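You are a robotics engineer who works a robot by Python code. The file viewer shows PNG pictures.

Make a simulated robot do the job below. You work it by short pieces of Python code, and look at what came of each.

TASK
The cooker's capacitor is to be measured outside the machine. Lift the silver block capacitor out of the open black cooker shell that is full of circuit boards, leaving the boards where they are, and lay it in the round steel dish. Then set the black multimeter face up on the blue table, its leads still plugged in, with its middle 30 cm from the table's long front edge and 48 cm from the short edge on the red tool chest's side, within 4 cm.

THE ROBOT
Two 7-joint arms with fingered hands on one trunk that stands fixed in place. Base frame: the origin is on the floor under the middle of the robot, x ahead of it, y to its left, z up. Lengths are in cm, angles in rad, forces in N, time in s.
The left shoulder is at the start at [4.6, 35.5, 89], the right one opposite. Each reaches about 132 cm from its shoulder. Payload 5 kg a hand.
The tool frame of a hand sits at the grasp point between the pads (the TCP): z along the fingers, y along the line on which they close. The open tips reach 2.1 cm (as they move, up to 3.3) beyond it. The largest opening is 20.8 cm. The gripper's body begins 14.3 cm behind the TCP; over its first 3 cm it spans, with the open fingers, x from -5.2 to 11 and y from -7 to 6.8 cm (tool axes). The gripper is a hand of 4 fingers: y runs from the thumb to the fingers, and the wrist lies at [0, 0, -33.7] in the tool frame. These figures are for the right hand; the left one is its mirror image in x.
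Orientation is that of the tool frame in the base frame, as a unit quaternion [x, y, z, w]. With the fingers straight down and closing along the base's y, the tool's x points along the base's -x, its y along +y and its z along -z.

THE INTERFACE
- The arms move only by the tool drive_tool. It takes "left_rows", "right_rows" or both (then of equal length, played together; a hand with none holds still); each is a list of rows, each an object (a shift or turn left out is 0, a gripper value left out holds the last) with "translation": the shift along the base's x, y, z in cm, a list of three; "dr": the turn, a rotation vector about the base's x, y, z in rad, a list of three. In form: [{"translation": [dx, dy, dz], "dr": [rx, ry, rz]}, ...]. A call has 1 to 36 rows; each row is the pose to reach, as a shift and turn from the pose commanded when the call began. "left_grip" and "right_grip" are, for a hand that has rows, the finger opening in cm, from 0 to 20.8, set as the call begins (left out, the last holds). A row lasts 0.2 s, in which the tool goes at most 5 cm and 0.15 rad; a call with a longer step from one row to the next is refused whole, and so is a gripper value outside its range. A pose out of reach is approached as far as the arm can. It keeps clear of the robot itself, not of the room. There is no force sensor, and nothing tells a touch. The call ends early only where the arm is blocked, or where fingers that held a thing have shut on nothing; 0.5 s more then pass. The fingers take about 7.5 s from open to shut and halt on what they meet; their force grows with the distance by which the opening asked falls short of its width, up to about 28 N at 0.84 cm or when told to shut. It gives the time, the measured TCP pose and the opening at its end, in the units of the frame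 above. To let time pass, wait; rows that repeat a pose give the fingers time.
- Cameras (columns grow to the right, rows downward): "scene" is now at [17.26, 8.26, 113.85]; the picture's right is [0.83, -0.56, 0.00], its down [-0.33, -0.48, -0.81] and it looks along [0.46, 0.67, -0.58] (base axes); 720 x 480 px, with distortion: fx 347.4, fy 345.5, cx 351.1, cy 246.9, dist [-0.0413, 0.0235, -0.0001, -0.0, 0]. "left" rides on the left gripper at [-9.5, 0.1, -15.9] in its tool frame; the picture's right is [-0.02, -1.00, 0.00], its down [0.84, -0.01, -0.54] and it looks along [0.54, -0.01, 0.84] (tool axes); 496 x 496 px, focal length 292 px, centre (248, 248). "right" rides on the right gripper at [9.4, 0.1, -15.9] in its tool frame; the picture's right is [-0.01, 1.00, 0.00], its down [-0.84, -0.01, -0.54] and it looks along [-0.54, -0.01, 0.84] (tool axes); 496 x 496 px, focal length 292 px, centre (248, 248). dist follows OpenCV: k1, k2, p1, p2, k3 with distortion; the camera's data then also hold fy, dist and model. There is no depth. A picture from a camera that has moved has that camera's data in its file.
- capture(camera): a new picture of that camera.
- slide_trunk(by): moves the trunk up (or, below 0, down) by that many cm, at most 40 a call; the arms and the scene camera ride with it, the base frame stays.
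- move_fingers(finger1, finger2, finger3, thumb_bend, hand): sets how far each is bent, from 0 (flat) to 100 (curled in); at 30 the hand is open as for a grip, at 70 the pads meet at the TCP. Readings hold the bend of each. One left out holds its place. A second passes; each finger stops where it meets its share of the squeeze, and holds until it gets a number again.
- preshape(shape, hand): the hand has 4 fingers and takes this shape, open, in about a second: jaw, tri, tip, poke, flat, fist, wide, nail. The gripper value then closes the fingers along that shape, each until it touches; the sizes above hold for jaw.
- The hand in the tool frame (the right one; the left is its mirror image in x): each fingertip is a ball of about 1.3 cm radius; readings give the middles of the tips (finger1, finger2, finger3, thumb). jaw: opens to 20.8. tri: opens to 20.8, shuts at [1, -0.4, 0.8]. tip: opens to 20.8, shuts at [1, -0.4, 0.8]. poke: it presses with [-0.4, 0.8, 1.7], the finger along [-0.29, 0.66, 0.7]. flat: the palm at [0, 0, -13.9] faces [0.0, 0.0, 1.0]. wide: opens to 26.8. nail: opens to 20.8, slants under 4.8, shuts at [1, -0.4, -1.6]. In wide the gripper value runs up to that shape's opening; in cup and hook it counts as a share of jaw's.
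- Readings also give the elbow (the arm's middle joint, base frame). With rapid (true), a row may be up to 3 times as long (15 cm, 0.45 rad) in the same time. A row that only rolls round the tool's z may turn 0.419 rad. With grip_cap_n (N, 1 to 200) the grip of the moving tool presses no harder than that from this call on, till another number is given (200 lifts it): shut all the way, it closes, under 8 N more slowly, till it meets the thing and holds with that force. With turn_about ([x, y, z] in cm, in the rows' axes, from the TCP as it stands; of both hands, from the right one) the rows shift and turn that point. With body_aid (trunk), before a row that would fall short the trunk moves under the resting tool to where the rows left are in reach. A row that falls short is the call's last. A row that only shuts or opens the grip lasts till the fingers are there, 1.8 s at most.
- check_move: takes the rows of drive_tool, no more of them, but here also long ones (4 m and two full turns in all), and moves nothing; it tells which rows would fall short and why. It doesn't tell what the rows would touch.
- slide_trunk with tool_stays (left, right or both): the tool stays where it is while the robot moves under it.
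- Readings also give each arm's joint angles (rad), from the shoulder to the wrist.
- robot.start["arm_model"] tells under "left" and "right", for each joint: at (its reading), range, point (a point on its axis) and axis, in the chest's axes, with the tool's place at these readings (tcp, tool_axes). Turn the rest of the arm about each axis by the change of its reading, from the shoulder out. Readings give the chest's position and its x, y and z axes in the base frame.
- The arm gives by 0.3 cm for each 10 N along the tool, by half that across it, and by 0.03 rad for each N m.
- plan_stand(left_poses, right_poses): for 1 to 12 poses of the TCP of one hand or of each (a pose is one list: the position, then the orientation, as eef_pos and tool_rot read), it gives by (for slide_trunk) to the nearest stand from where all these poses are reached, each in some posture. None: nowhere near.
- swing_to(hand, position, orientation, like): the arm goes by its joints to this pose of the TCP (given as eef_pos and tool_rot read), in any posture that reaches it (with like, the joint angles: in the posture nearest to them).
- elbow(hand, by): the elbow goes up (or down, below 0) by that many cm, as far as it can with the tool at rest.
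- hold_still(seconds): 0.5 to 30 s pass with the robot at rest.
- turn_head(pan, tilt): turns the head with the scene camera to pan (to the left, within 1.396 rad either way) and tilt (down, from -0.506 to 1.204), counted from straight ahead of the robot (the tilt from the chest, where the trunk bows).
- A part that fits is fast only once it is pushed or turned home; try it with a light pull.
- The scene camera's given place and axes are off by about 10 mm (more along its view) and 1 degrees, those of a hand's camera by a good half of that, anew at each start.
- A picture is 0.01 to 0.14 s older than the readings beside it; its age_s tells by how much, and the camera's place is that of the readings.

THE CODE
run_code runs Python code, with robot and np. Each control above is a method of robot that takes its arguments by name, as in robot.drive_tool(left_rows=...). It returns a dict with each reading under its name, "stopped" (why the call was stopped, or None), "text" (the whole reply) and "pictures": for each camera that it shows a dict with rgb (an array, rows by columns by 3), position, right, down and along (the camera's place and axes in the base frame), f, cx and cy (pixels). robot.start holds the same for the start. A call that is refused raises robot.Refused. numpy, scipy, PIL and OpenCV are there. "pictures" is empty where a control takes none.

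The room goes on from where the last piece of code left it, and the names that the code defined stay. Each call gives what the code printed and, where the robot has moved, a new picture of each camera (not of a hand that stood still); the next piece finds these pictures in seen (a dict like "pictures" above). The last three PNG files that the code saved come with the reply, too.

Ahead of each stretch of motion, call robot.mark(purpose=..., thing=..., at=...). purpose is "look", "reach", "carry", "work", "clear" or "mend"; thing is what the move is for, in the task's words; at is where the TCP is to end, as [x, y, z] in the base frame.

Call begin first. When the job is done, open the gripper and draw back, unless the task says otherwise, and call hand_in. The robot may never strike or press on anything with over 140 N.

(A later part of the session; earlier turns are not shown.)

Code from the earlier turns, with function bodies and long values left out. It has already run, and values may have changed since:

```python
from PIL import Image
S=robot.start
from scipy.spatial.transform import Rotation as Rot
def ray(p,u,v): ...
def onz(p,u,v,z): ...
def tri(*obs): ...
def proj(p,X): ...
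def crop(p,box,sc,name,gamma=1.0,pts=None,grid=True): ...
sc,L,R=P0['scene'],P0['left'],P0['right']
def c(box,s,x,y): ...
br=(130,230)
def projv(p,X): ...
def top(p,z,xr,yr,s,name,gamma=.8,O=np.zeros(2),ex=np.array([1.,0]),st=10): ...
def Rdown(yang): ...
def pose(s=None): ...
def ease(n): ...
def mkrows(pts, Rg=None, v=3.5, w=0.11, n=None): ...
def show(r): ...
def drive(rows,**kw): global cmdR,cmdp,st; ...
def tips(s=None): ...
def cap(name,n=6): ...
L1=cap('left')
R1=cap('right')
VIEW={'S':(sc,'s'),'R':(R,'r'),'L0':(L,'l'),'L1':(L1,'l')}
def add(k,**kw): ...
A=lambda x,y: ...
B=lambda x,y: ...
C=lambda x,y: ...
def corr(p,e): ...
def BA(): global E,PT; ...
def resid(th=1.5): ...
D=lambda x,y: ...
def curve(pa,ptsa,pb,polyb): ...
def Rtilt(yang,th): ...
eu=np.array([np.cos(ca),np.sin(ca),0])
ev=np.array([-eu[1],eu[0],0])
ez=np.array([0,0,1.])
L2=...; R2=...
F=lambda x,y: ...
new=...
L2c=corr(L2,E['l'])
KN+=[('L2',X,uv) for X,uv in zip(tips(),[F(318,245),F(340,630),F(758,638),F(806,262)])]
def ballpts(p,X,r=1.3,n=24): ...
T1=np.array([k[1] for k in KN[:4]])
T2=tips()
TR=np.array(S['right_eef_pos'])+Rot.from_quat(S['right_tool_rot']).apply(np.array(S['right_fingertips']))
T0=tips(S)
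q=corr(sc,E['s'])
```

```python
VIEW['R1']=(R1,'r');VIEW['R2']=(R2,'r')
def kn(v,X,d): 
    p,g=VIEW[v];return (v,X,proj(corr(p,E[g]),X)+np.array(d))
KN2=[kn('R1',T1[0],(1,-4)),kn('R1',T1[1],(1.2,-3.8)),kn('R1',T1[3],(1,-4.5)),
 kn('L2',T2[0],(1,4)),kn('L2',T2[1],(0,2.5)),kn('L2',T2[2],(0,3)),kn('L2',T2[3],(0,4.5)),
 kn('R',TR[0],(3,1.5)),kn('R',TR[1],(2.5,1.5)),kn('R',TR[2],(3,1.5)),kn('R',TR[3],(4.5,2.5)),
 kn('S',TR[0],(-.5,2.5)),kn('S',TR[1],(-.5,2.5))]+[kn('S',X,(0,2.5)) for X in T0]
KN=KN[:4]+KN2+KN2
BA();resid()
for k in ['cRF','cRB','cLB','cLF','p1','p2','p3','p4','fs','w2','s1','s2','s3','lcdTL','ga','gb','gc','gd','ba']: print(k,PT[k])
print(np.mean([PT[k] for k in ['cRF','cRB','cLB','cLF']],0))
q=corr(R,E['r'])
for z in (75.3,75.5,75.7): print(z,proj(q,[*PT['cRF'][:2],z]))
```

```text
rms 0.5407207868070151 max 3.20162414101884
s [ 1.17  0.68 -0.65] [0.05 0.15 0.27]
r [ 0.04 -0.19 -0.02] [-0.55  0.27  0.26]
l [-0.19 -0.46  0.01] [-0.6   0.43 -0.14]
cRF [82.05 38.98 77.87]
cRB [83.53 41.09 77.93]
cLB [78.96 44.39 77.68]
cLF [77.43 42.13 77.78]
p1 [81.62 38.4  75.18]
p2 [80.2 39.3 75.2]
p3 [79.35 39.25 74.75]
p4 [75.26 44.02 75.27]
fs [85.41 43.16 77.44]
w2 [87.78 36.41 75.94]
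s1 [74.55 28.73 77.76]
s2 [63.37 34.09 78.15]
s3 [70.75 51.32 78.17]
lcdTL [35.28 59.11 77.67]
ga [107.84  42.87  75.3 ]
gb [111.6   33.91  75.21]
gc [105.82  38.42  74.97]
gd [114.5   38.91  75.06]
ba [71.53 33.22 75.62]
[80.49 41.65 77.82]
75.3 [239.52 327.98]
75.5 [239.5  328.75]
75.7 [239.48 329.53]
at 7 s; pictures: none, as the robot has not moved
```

```python
capc=np.array([80.47,41.67,77.85])
G=capc+0.9*eu-0.68*ez-0.03*ev
cmdp,cmdR=pose()
m=tips()[1:3].mean(0);print(m,G,(m-G)@ev)
way=[G-1.15*ev+2.8*ez,G-0.95*ev+2.1*ez,G-0.5*ev+1.6*ez,G-0.1*ev+1.0*ez,G+0.4*ez,G]
rows=[{'translation':[float(x) for x in w-m]} for w in way]
drive(rows);print(tips(),tips()[1:3].mean(0)-G)
L3=cap('left');R3=cap('right')
crop(L3,(150,170,350,370),5,'a.png',0.5)
crop(R3,(200,280,320,400),8,'b.png',0.5)
```

```text
[80.57 40.04 80.77] [81.19 41.13 77.17] -1.2527795773019685
t 8.3 stopped None
  left_eef_pos [83.17, 39.96, 79.78]
  left_tool_rot [0.293, 0.937, -0.051, 0.184]
  left_width 3.43
  left_bend [63.0, 66.0, 63.0, 63.0]
  left_fingertips [[-2.89, 2.99, 0.76], [2.89, 2.35, 0.7], [2.86, -2.98, 0.81], [-2.93, -2.99, 0.85]]
  left_joint angles [-0.75, 2.283, 0.984, 1.639, -1.154, 1.157, -1.534]
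  left_elbow [32.7, 72.33, 111.04]
  chest position [2.54, -0.04, 89.15]
[[87.3  40.73 80.19]
 [82.53 43.28 78.08]
 [79.56 38.86 77.92]
 [83.97 35.77 80.05]] [-0.15 -0.06  0.83]
at 8 s; pictures: scene, left, a.png, b.png
```

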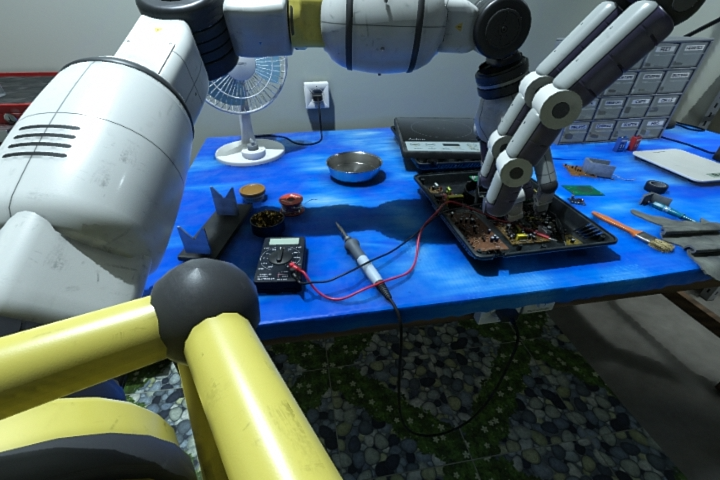

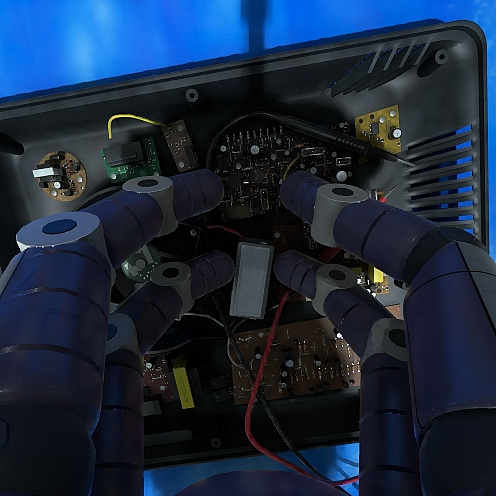

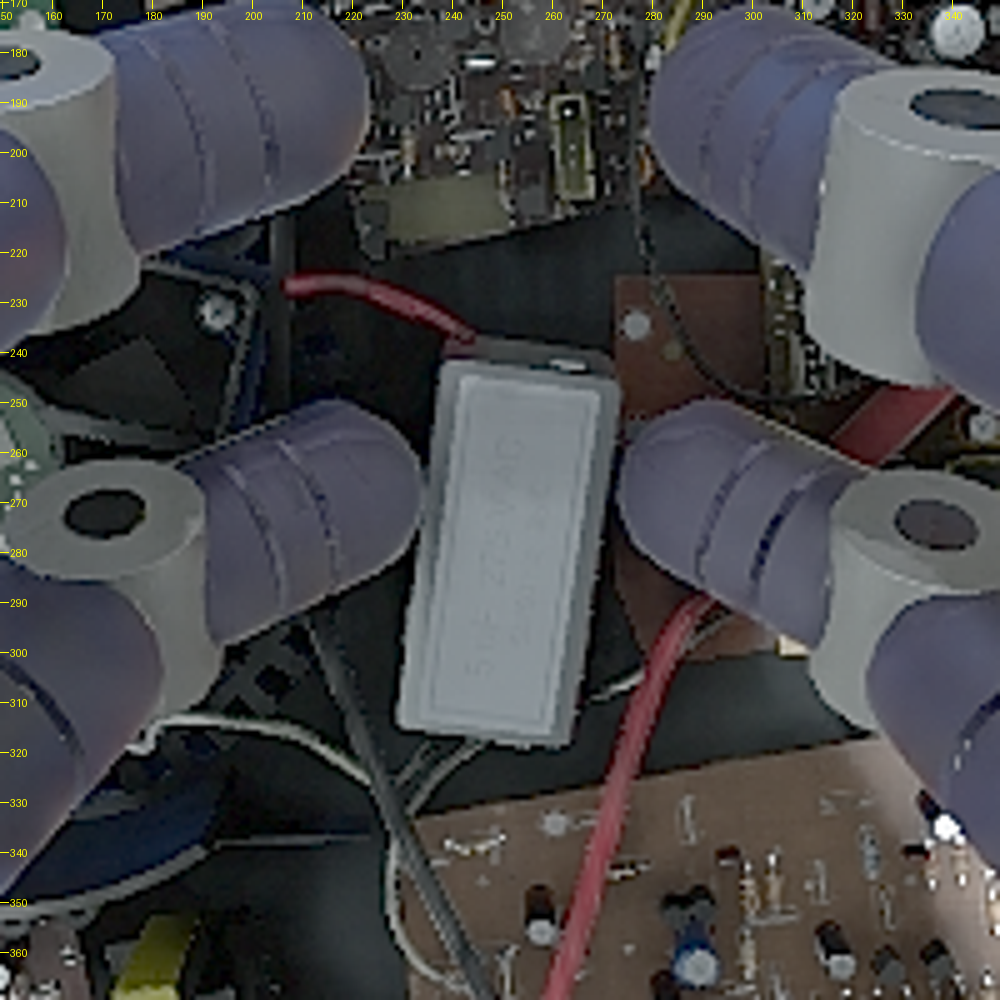

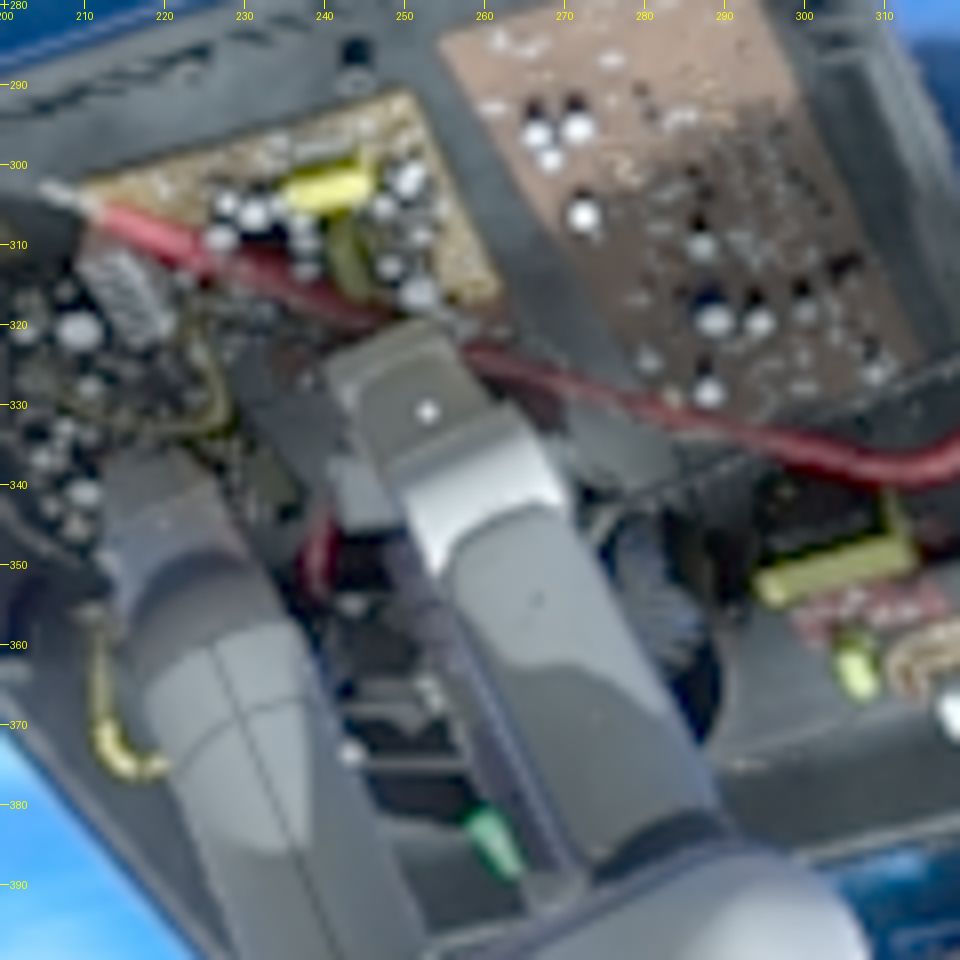

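```python
L2c=corr(L2,E['l']);L3c=corr(L3,E['l']);L1c=corr(L1,E['l'])
ims=[top(q,77.5,(-8,9),(-6,10),40,'a.png',0.45,O=capc[:2],ex=eu[:2],st=2) for q in (L1c,L2c,L3c)]
for im,n in zip(ims,'abc'): im.resize((im.width*3//2,im.height*3//2),Image.BICUBIC).save(n+'.png')
H=lambda x,y:c((150,170),5,x,y)
for k,uv in {'fs':H(215,312),'p1':H(636,324),'b1':H(696,966),'p4':H(555,822),'w':H(957,30)}.items(): print(k,proj(L3c,PT[k])-uv)
```

```text
fs [1.55 1.18]
p1 [0.09 1.12]
b1 [1.13 0.83]
p4 [0.72 0.93]
w [1.06 0.92]
at 8 s; pictures: a.png, b.png, c.png
```

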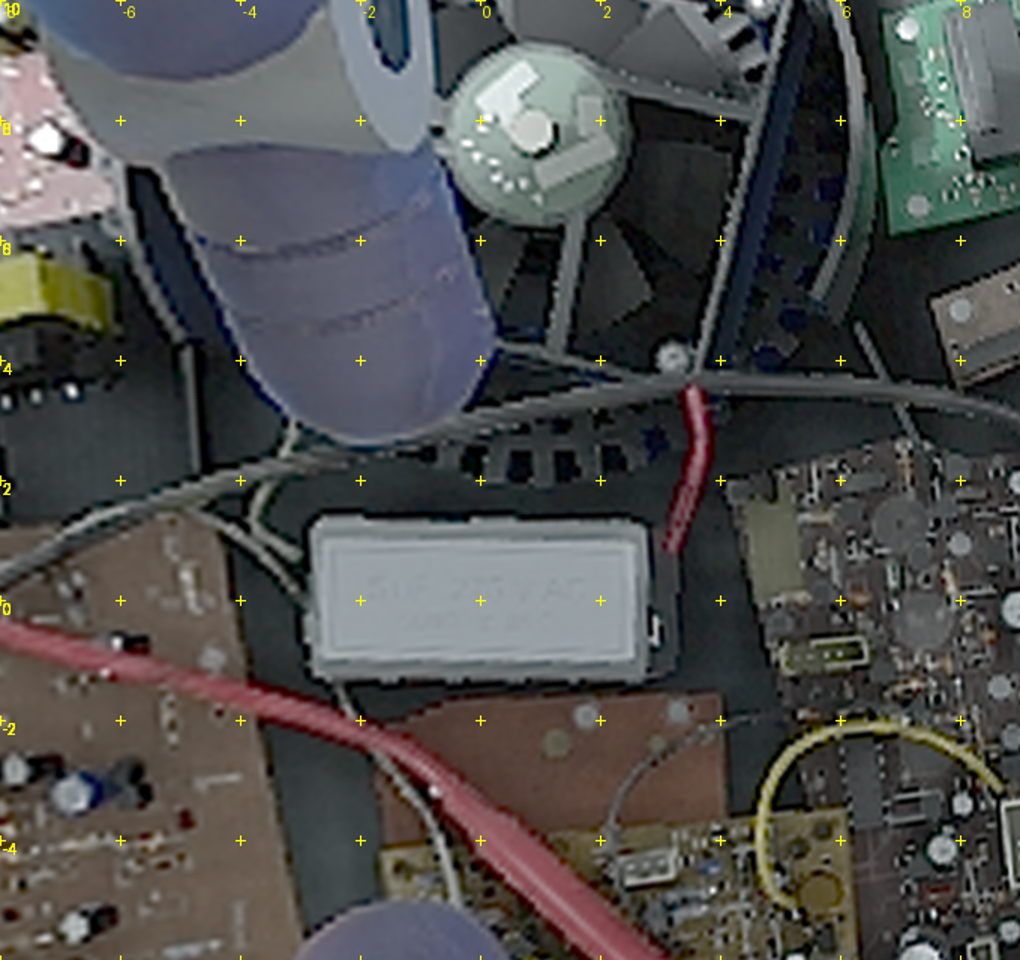

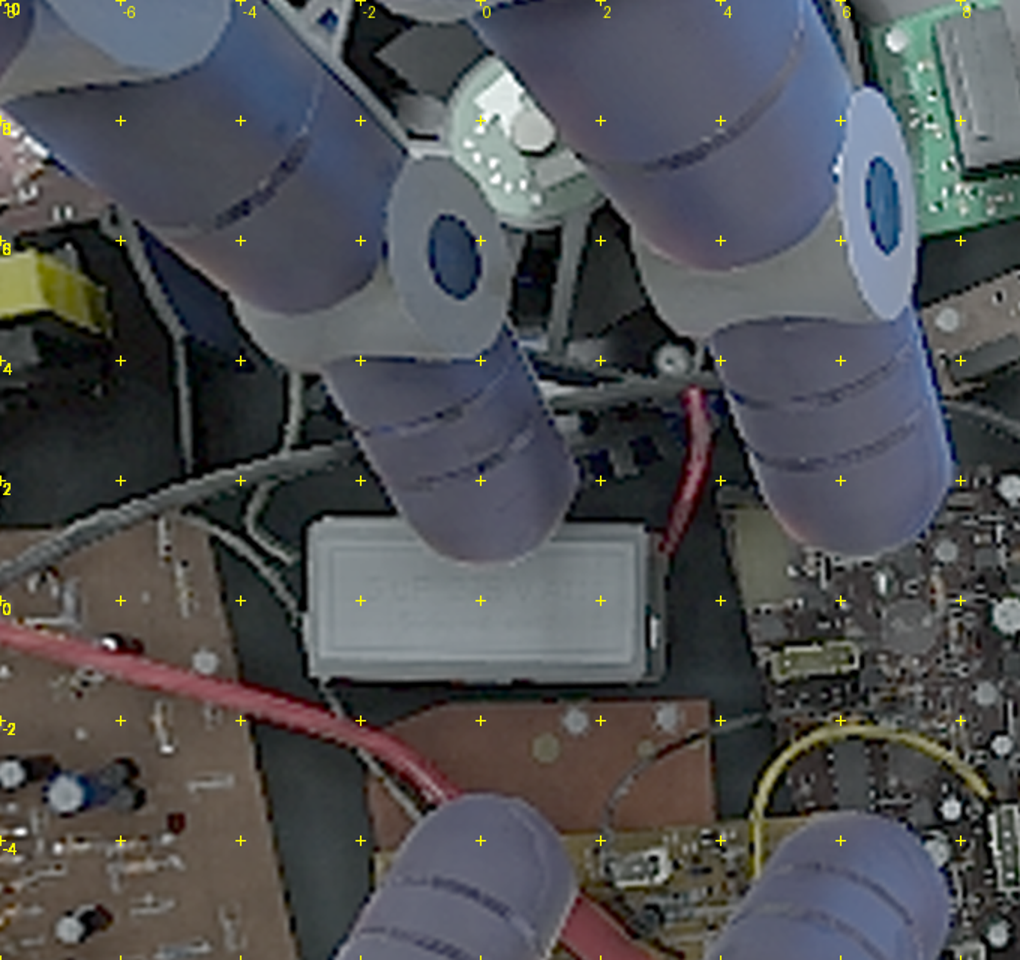

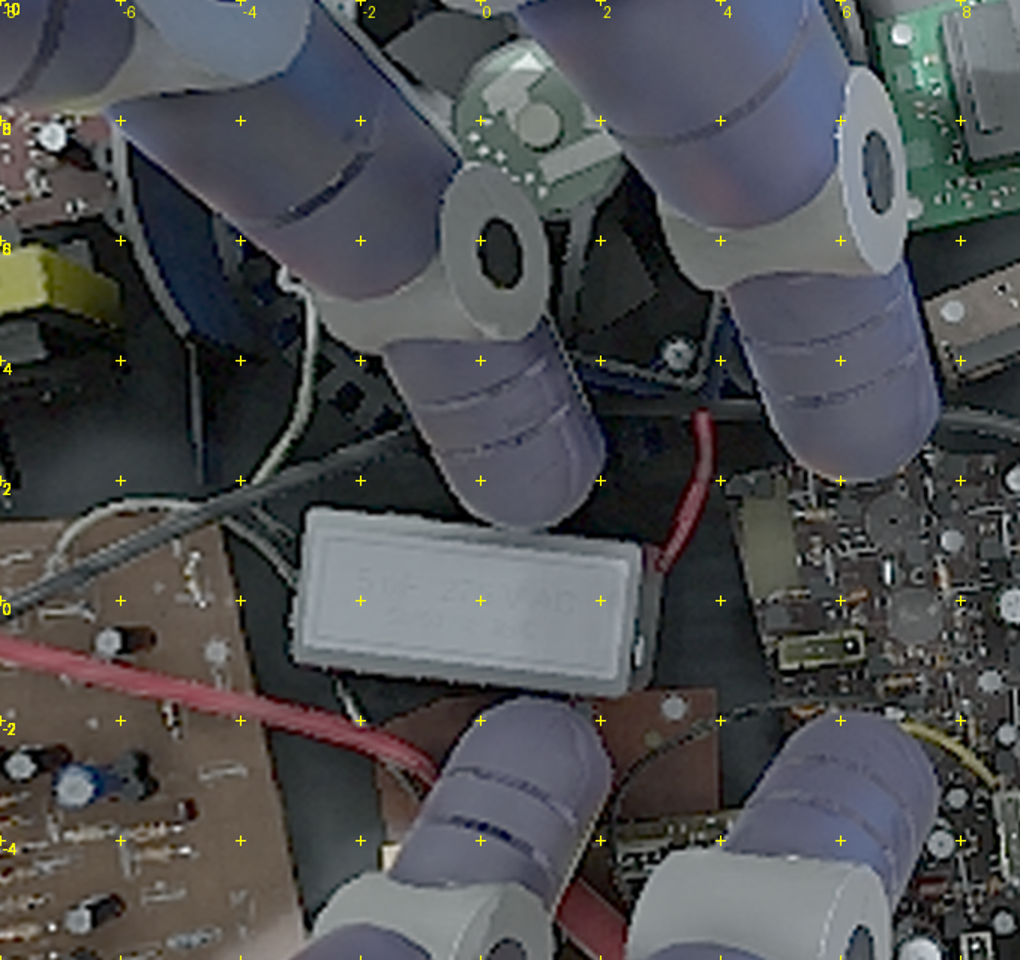

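```python
Rq=corr(R,E['r']);R3c=corr(R3,E['r']);R1c=corr(R1,E['r']);Sc=corr(sc,E['s'])
def uvz(X): return np.array([(X-capc)@eu,(X-capc)@ev,X[2]])
J=lambda x,y:c((200,280),8,x,y);K_=lambda x,y:c((215,305),13,x,y)
for k,o in {'yellow board FR':[(L1c,*A(1047,167)),(R3c,*J(80,185))],
 'fan screw back right':[(L1c,*C(244,221)),(Rq,*K_(375,900))],
 'fan corner back right':[(L1c,*C(233,205)),(Rq,*K_(340,915))],
 'small brown corner':[(L1c,*A(559,297)),(Rq,*K_(265,325))],
 'p1':[(L1c,*A(574,339)),(R1c,*K_(300,293))],'p2':[(L1c,*A(570,430)),(R1c,*K_(413,280))],
 'olive pad':[(L1c,*A(420,228)),(Rq,*K_(245,450))],
 'w2':[(L1c,*C(499,114)),(R1c,*B(301,458))],
 'blk tip':[(L1c,*C(780,159)),(Rq,*c(br,5,331,341))],
 'brown corner':[(L1c,*A(385,978)),(Rq,*c(br,5,930,485))],
 }.items():
    X,e=tri(*o);print(k,uvz(X),e)
print([uvz(X) for X in tips()])
print('blk probe');curve(L1c,[C(560,55),C(610,80),C(660,105),C(700,122),C(745,143)],R1c,[B(*q) for q in [(230,240),(236,290),(240,340),(243,400),(248,450),(290,495)]])
top(L1c,75.7,(-12,14),(-12,10),40,'a.png',0.45,O=capc[:2],ex=eu[:2],st=2)
top(Rq,75.7,(-12,14),(-12,10),40,'b.png',0.6,O=capc[:2],ex=eu[:2],st=2)
S3=cap('scene');crop(S3,(440,140,600,250),7,'c.png',0.5)
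```

```text
yellow board FR [ 6.43 -9.79 75.97] [0.11, 0.11]
fan screw back right [ 4.66  9.88 77.87] [0.06, 0.06]
fan corner back right [ 5.27 10.18 77.88] [0.0, 0.0]
small brown corner [ 3.67 -1.63 75.81] [0.03, 0.03]
p1 [ 2.98 -2.   75.69] [0.07, 0.07]
p2 [ 1.28 -2.05 75.79] [0.01, 0.01]
olive pad [ 4.64  0.92 75.94] [0.0, 0.0]
w2 [ 9.12 -0.17 76.55] [0.12, 0.12]
blk tip [  8.36 -11.74  76.16] [0.12, 0.12]
brown corner [-11.99   1.1   75.71] [0.07, 0.07]
[array([ 6.15,  3.12, 80.19]), array([ 0.77,  2.5 , 78.08]), array([ 0.85, -2.83, 77.92]), array([ 6.23, -2.86, 80.05])]
blk probe
[88.22 33.49 75.85] 0.01
[86.6  32.34 76.85] 0.05
[84.98 31.16 77.45] 0.01
[83.64 29.96 77.05] 0.04
[82.18 28.82 77.5 ] 0.02
at 8 s; pictures: a.png, b.png, c.png
```

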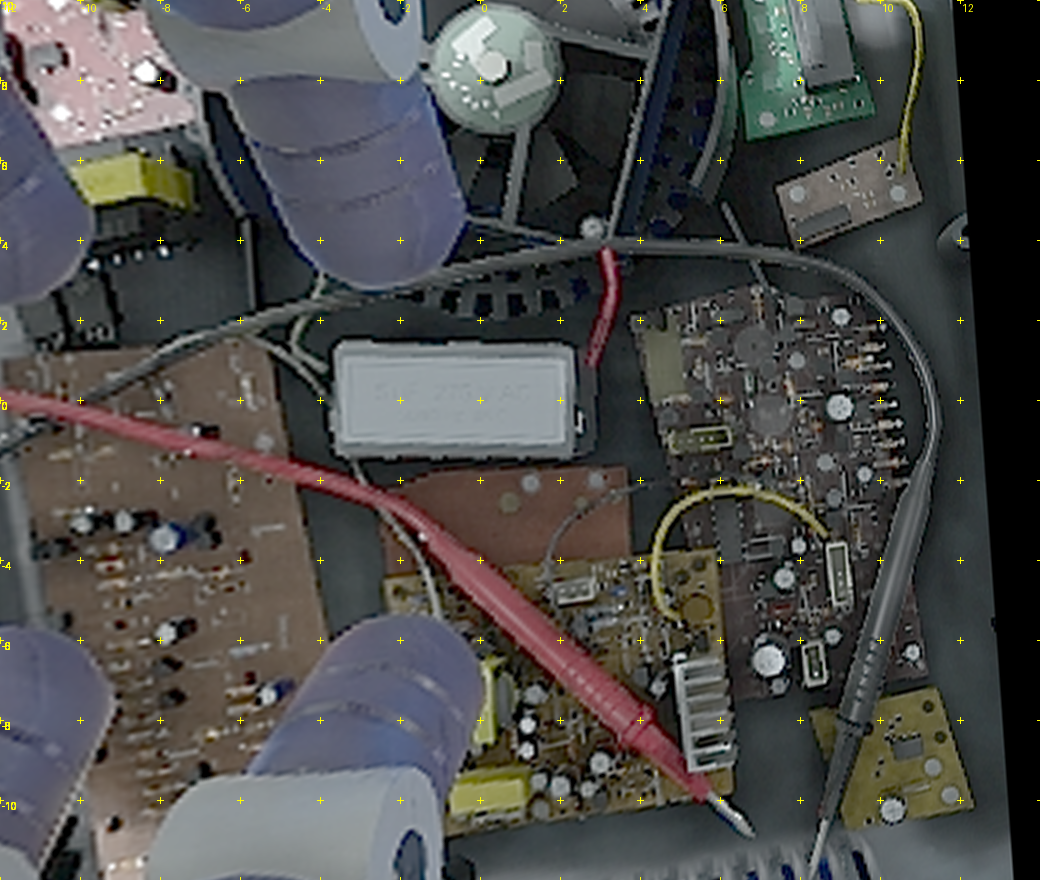

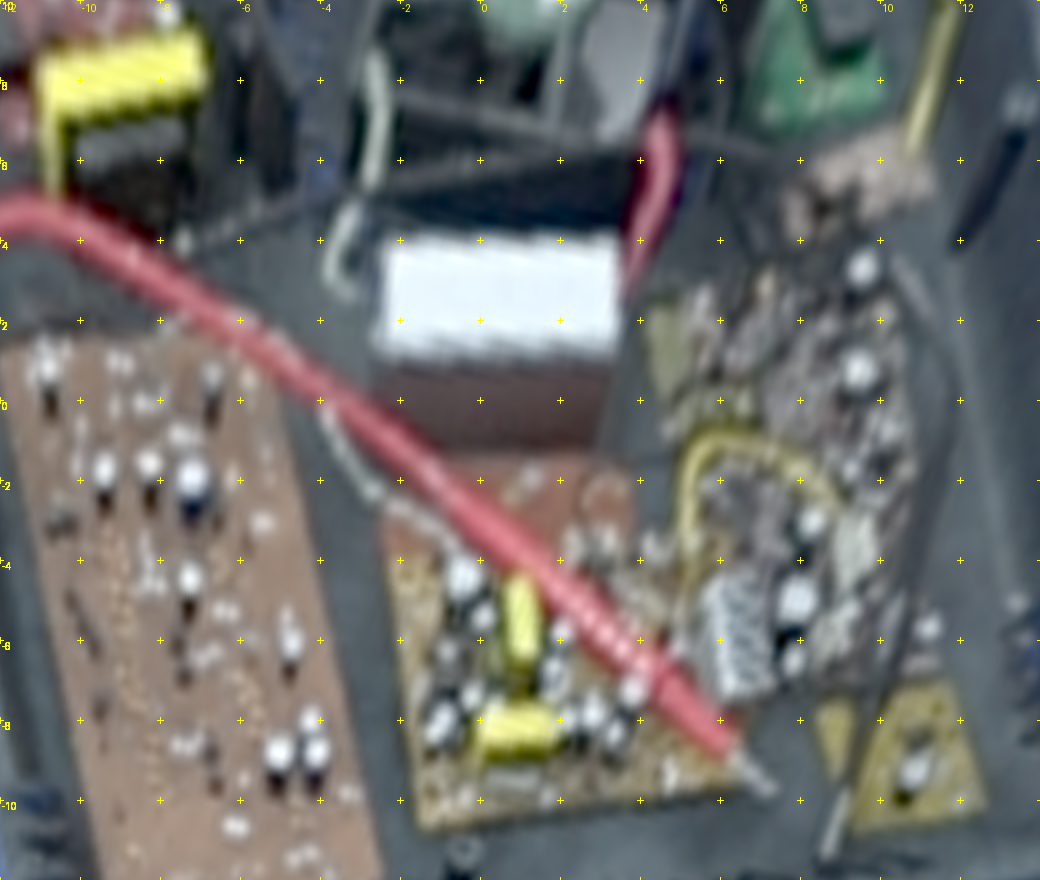

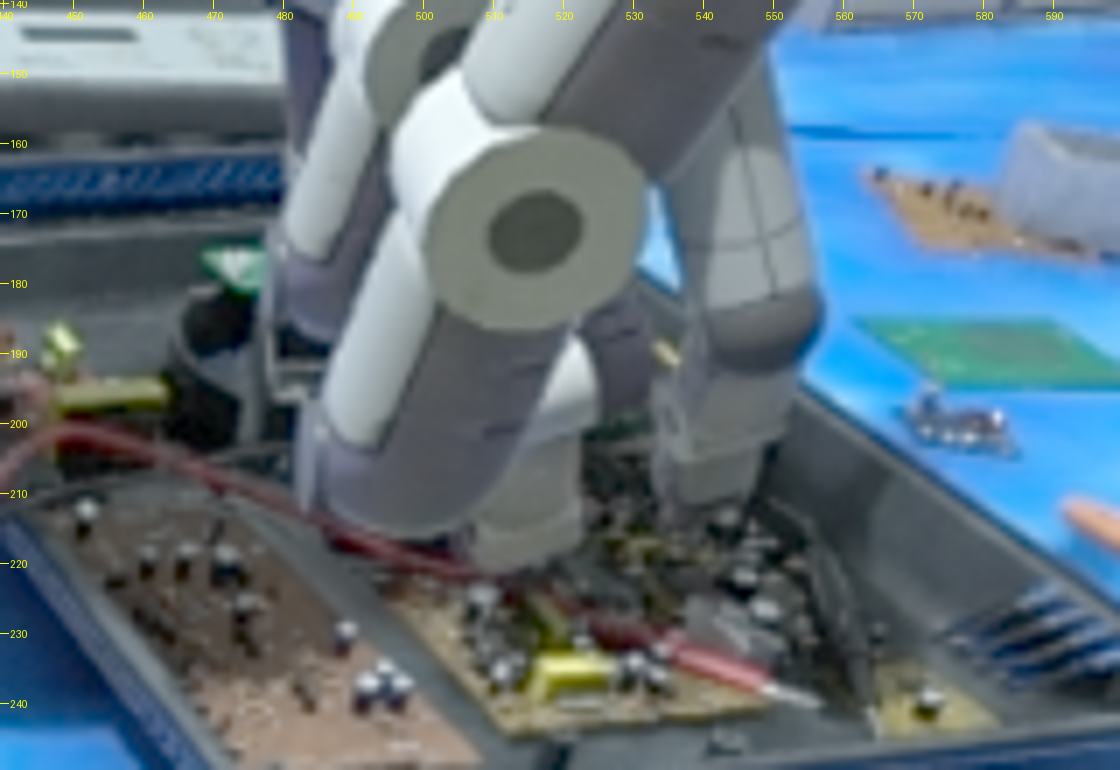

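```python
def W(u,v,z): return np.array([*(capc+u*eu+v*ev)[:2],z])
Rg=Rot.from_rotvec([0,0,np.radians(13)])*cmdR
pin=np.array([2.9,-0.02,0.83])
goal=W(0.3,-0.25,77.68)-Rg.apply(pin)
robot.mark(purpose='mend',thing='silver block capacitor',at=list(goal))
rows=[]
for f,(u,v,z) in [(0.15,(0.8,-0.1,78.0)),(0.6,(0.55,-0.2,78.05)),(1,(0.3,-0.25,77.9)),(1,(0.3,-0.25,77.68))]:
    dr=np.array([0,0,np.radians(13*f)]);Rm=Rot.from_rotvec(dr)*cmdR
    rows.append({'translation':[float(x) for x in W(u,v,z)-Rm.apply(pin)-cmdp],'dr':list(dr)})
print(rows)
drive(rows,left_grip=2.9,grip_cap_n=10);print([uvz(X) for X in tips()])
L4=cap('left',3);L4c=corr(L4,E['l'])
top(L4c,77.85,(-8,9),(-6,10),60,'a.png',0.45,O=capc[:2],ex=eu[:2],st=2)
```

```text
[{'translation': [-0.08244534569571726, 0.046570164618778165, 0.8113201283158276], 'dr': [np.float64(0.0), np.float64(0.0), np.float64(0.034033920413889425)]}, {'translation': [-0.22434388947654327, 0.31856541255334747, 0.8613201283158247], 'dr': [np.float64(0.0), np.float64(0.0), np.float64(0.1361356816555577)]}, {'translation': [-0.36979842990935197, 0.6175858486562475, 0.7113201283158332], 'dr': [np.float64(0.0), np.float64(0.0), np.float64(0.22689280275926285)]}, {'translation': [-0.36979842990935197, 0.6175858486562475, 0.4913201283158344], 'dr': [np.float64(0.0), np.float64(0.0), np.float64(0.22689280275926285)]}]
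t 9.6 stopped None
  left_eef_pos [82.72, 40.63, 79.63]
  left_tool_rot [0.185, 0.964, -0.037, 0.188]
  left_width 2.82
  left_bend [65.0, 64.0, 65.0, 65.0]
  left_fingertips [[-2.99, 2.65, 0.74], [2.86, 2.8, 0.74], [2.85, -2.66, 0.89], [-2.86, -2.7, 0.8]]
  left_joint angles [-0.691, 2.297, 0.92, 1.691, -1.208, 1.131, -1.255]
  left_elbow [32.03, 71.75, 112.62]
  chest position [2.59, -0.01, 89.14]
[array([ 4.82,  3.69, 80.06]), array([-0.5 ,  2.62, 77.86]), array([ 0.79, -2.69, 77.74]), array([ 5.92, -1.54, 79.97])]
at 10 s; pictures: scene, left, a.png
```

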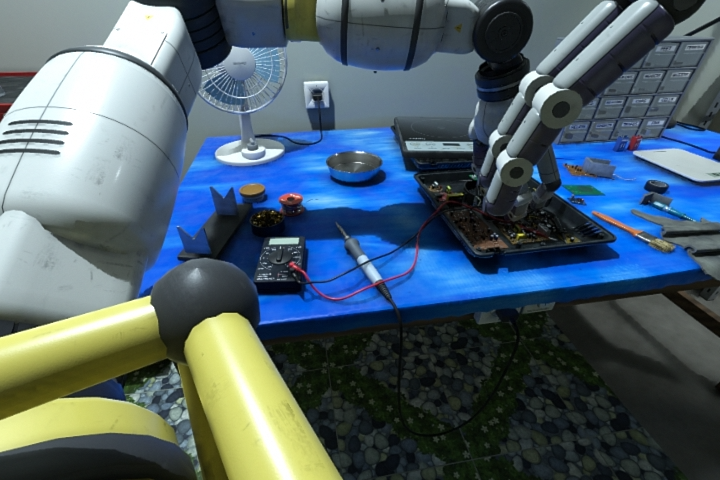

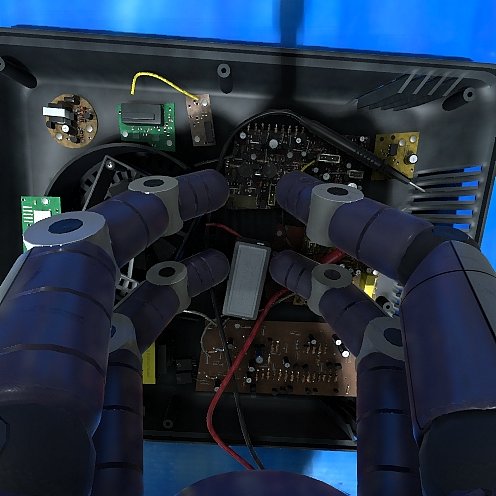

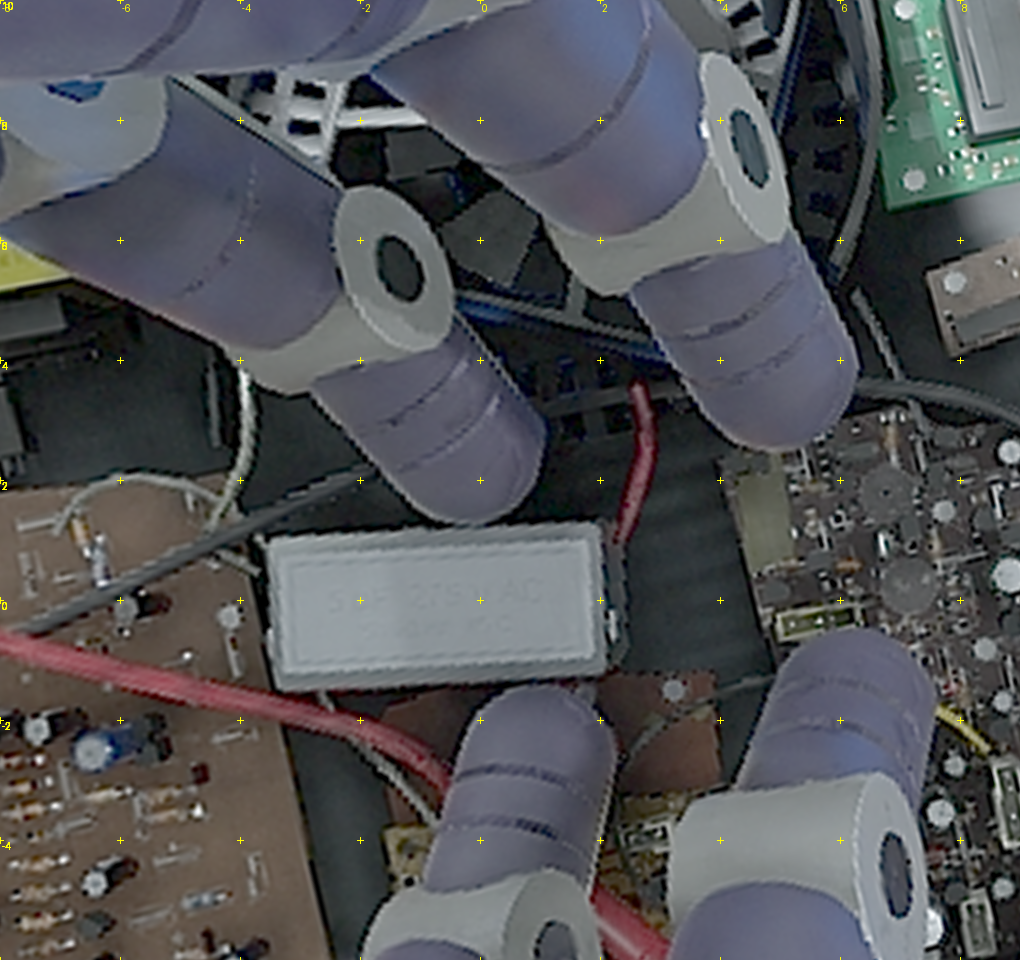

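```python
robot.mark(purpose='reach',thing='silver block capacitor',at=list(cmdp-[0,0,.25]))
drive([{'translation':[0,0,-0.25]}]);print([uvz(X) for X in tips()])
drive([{'translation':[0,0,0]}],left_grip=0,grip_cap_n=12);print([uvz(X) for X in tips()])
L5=cap('left',3)
crop(L5,(170,190,330,350),6,'a.png',0.5)
```

```text
t 10.2 stopped None
  left_eef_pos [82.8, 40.64, 79.44]
  left_tool_rot [0.185, 0.964, -0.038, 0.187]
  left_width 2.93
  left_bend [65.0, 64.0, 65.0, 65.0]
  left_fingertips [[-2.99, 2.65, 0.74], [2.87, 2.71, 0.78], [2.88, -2.77, 0.8], [-2.86, -2.7, 0.8]]
  left_joint angles [-0.695, 2.297, 0.92, 1.688, -1.204, 1.131, -1.26]
  left_elbow [32.03, 71.59, 112.37]
  chest position [2.57, -0.02, 89.15]
[array([ 4.88,  3.75, 79.86]), array([-0.41,  2.58, 77.63]), array([ 0.81, -2.76, 77.63]), array([ 5.98, -1.49, 79.78])]
t 12.1 stopped None
  left_eef_pos [82.8, 40.63, 79.41]
  left_tool_rot [0.185, 0.964, -0.039, 0.186]
  left_width 0.08
  left_bend [70.0, 66.0, 66.0, 70.0]
  left_fingertips [[-2.88, 1.12, 0.9], [2.98, 2.36, 0.78], [2.99, -2.4, 0.85], [-2.92, -0.8, 0.89]]
  left_joint angles [-0.695, 2.299, 0.92, 1.686, -1.203, 1.131, -1.26]
  left_elbow [31.81, 71.63, 112.59]
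  chest position [2.57, -0.02, 89.14]
[array([ 5.19,  2.24, 79.64]), array([-0.43,  2.21, 77.56]), array([ 0.65, -2.43, 77.52]), array([ 5.65,  0.37, 79.68])]
at 12 s; pictures: scene, left, a.png
```

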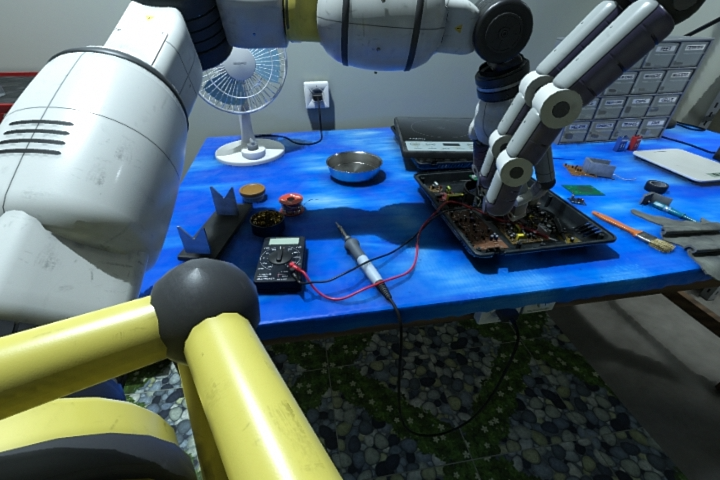

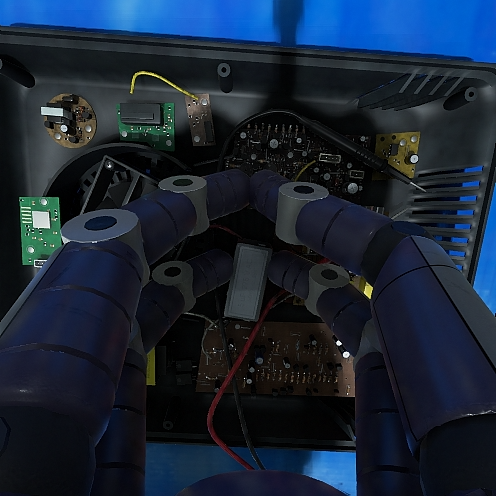

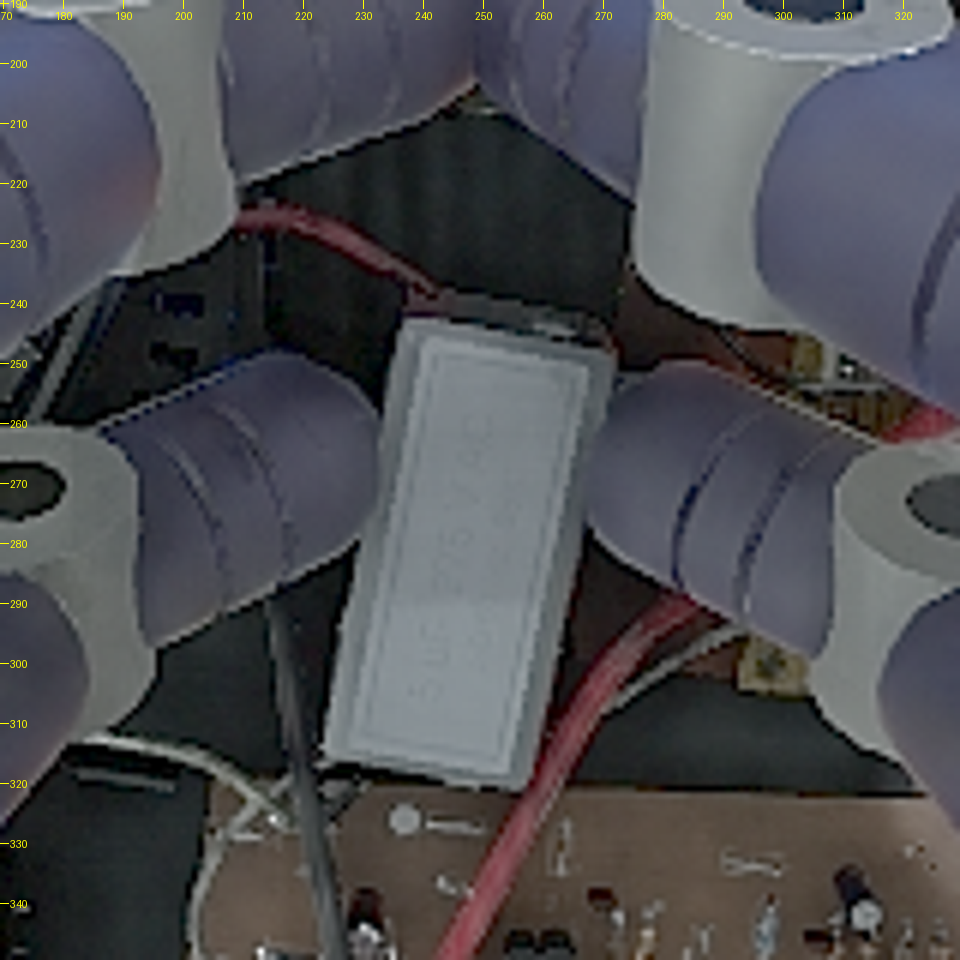

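```python
grasp_p,grasp_R=pose();grasp_tips=tips()
robot.mark(purpose='carry',thing='silver block capacitor',at=list(cmdp+[0,0,4]))
drive([{'translation':[0,0,z]} for z in (0.5,1.2,2.0,2.9,3.8)]);print([uvz(X) for X in tips()])
L6=cap('left',2);R6=cap('right',2)
crop(L6,(170,190,330,350),6,'a.png',0.5)
crop(R6,(200,280,340,420),7,'b.png',0.5)
```

```text
t 13.7 stopped None
  left_eef_pos [82.83, 40.59, 83.18]
  left_tool_rot [0.185, 0.964, -0.036, 0.189]
  left_width 0.06
  left_bend [70.0, 66.0, 66.0, 70.0]
  left_fingertips [[-2.88, 1.12, 0.9], [2.98, 2.36, 0.78], [2.99, -2.4, 0.85], [-2.92, -0.8, 0.89]]
  left_joint angles [-0.668, 2.309, 0.944, 1.655, -1.175, 1.18, -1.279]
  left_elbow [31.76, 71.29, 113.49]
  chest position [2.59, -0.02, 89.12]
[array([ 5.23,  2.22, 83.43]), array([-0.38,  2.2 , 81.33]), array([ 0.71, -2.43, 81.26]), array([ 5.7 ,  0.36, 83.46])]
at 14 s; pictures: scene, left, a.png, b.png
```

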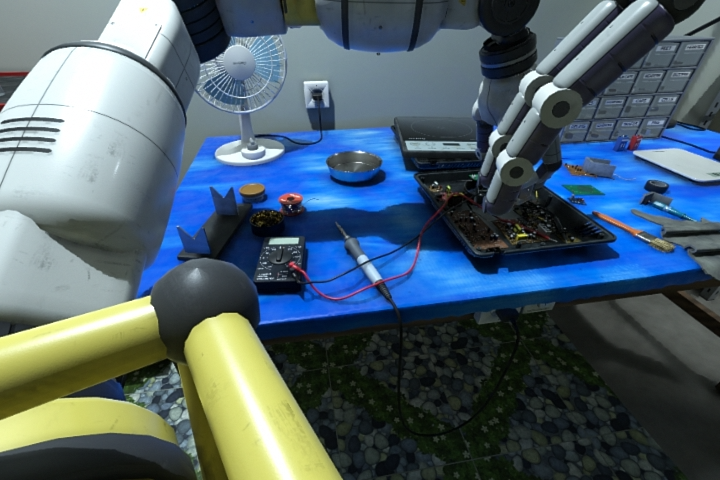

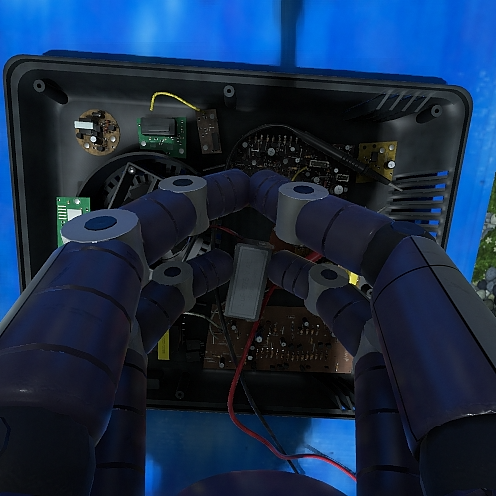

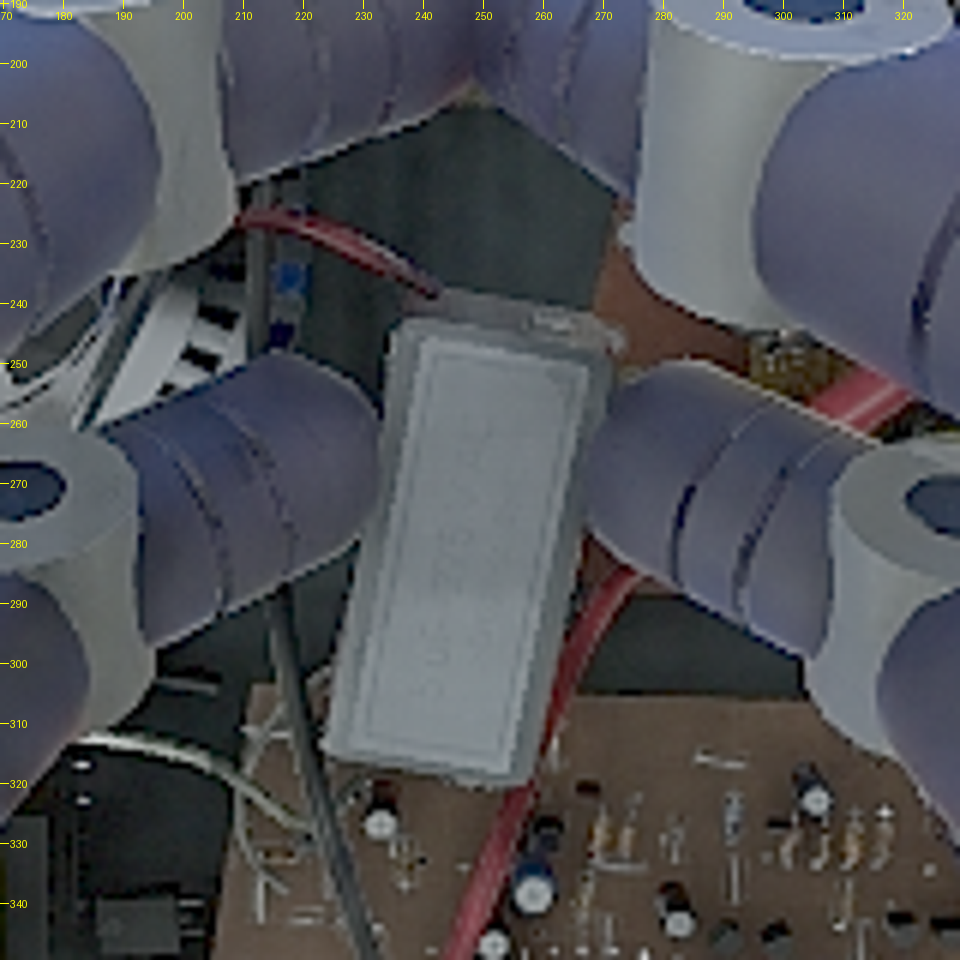

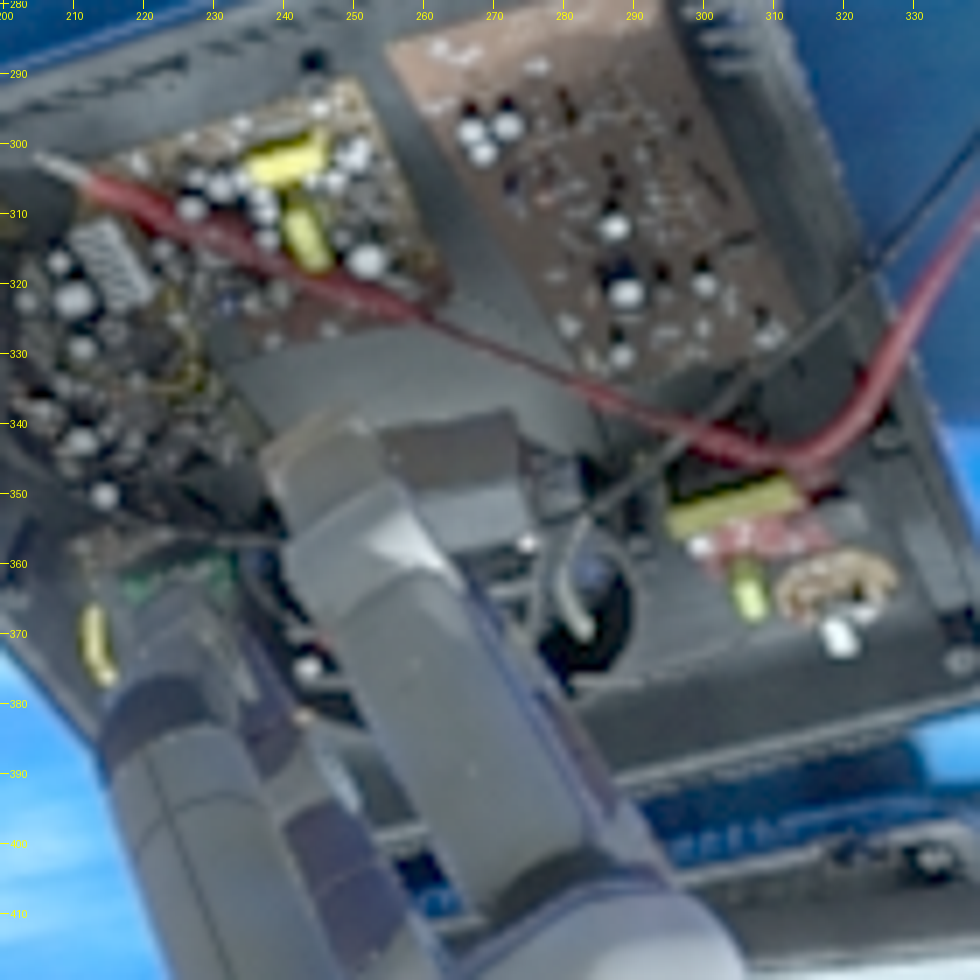

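```python
L6=cap('left',6);R6=cap('right',6);S6=cap('scene',6)
L6c,R6c,S6c=corr(L6,E['l']),corr(R6,E['r']),corr(S6,E['s'])
M=lambda x,y:c((170,190),6,x,y);N=lambda x,y:c((200,280),7,x,y)
def curve(pa,ptsa,pb,polyb,f=uvz,zr=(75,88)):
    polyb=np.array(polyb);t=np.linspace(0,len(polyb)-1,400)
    D_=np.c_[np.interp(t,np.arange(len(polyb)),polyb[:,0]),np.interp(t,np.arange(len(polyb)),polyb[:,1])]
    for uv in ptsa:
        zs=np.arange(*zr,.05);d=[np.min(np.linalg.norm(D_-proj(pb,onz(pa,*uv,z)),axis=1)) for z in zs]
        i=np.argmin(d);print(f(onz(pa,*uv,zs[i])),round(d[i],2))
print('white');curve(L6c,[M(*q) for q in [(90,738),(160,748),(220,772),(270,810),(310,835)]],R6c,[N(*q) for q in [(590,505),(580,525),(566,560),(567,595),(583,632)]])
print('black');curve(L6c,[M(*q) for q in [(280,600),(295,720),(322,830),(370,950)]],R6c,[N(*q) for q in [(480,540),(540,530),(590,515),(640,478),(690,435),(760,365),(860,280),(980,135)]])
print('white at start');curve(L2c,[F(*q) for q in [(245,815),(320,820),(355,850),(390,860),(430,818)]],Rq,[K_(*q) for q in [(735,440),(790,440),(803,475),(785,520),(760,560),(765,630),(790,672)]])
crop(L6,(100,100,420,496),3,'a.png',0.45)
crop(R6,(160,250,400,420),5,'b.png',0.45)
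crop(S6,(400,150,600,270),6,'c.png',0.5)
```

```text
white
[-4.08  3.7  81.2 ] 0.02
[-4.51  2.92 80.15] 0.01
[-4.63  2.1  80.2 ] 0.96
[-4.69  1.37 80.8 ] 0.81
[-4.72  0.83 81.15] 0.98
black
[-2.08  1.86 80.5 ] 0.06
[-3.43  1.33 80.85] 0.09
[-4.6  0.7 81.2] 0.06
[-5.95 -0.23 81.35] 0.04
white at start
[-2.95  3.69 77.9 ] 0.04
[-3.76  2.72 76.1 ] 0.0
[-3.26  1.8  78.55] 0.01
[-3.94  1.35 77.4 ] 0.03
[-3.17  0.66 77.4 ] 0.03
at 14 s; pictures: a.png, b.png, c.png
```

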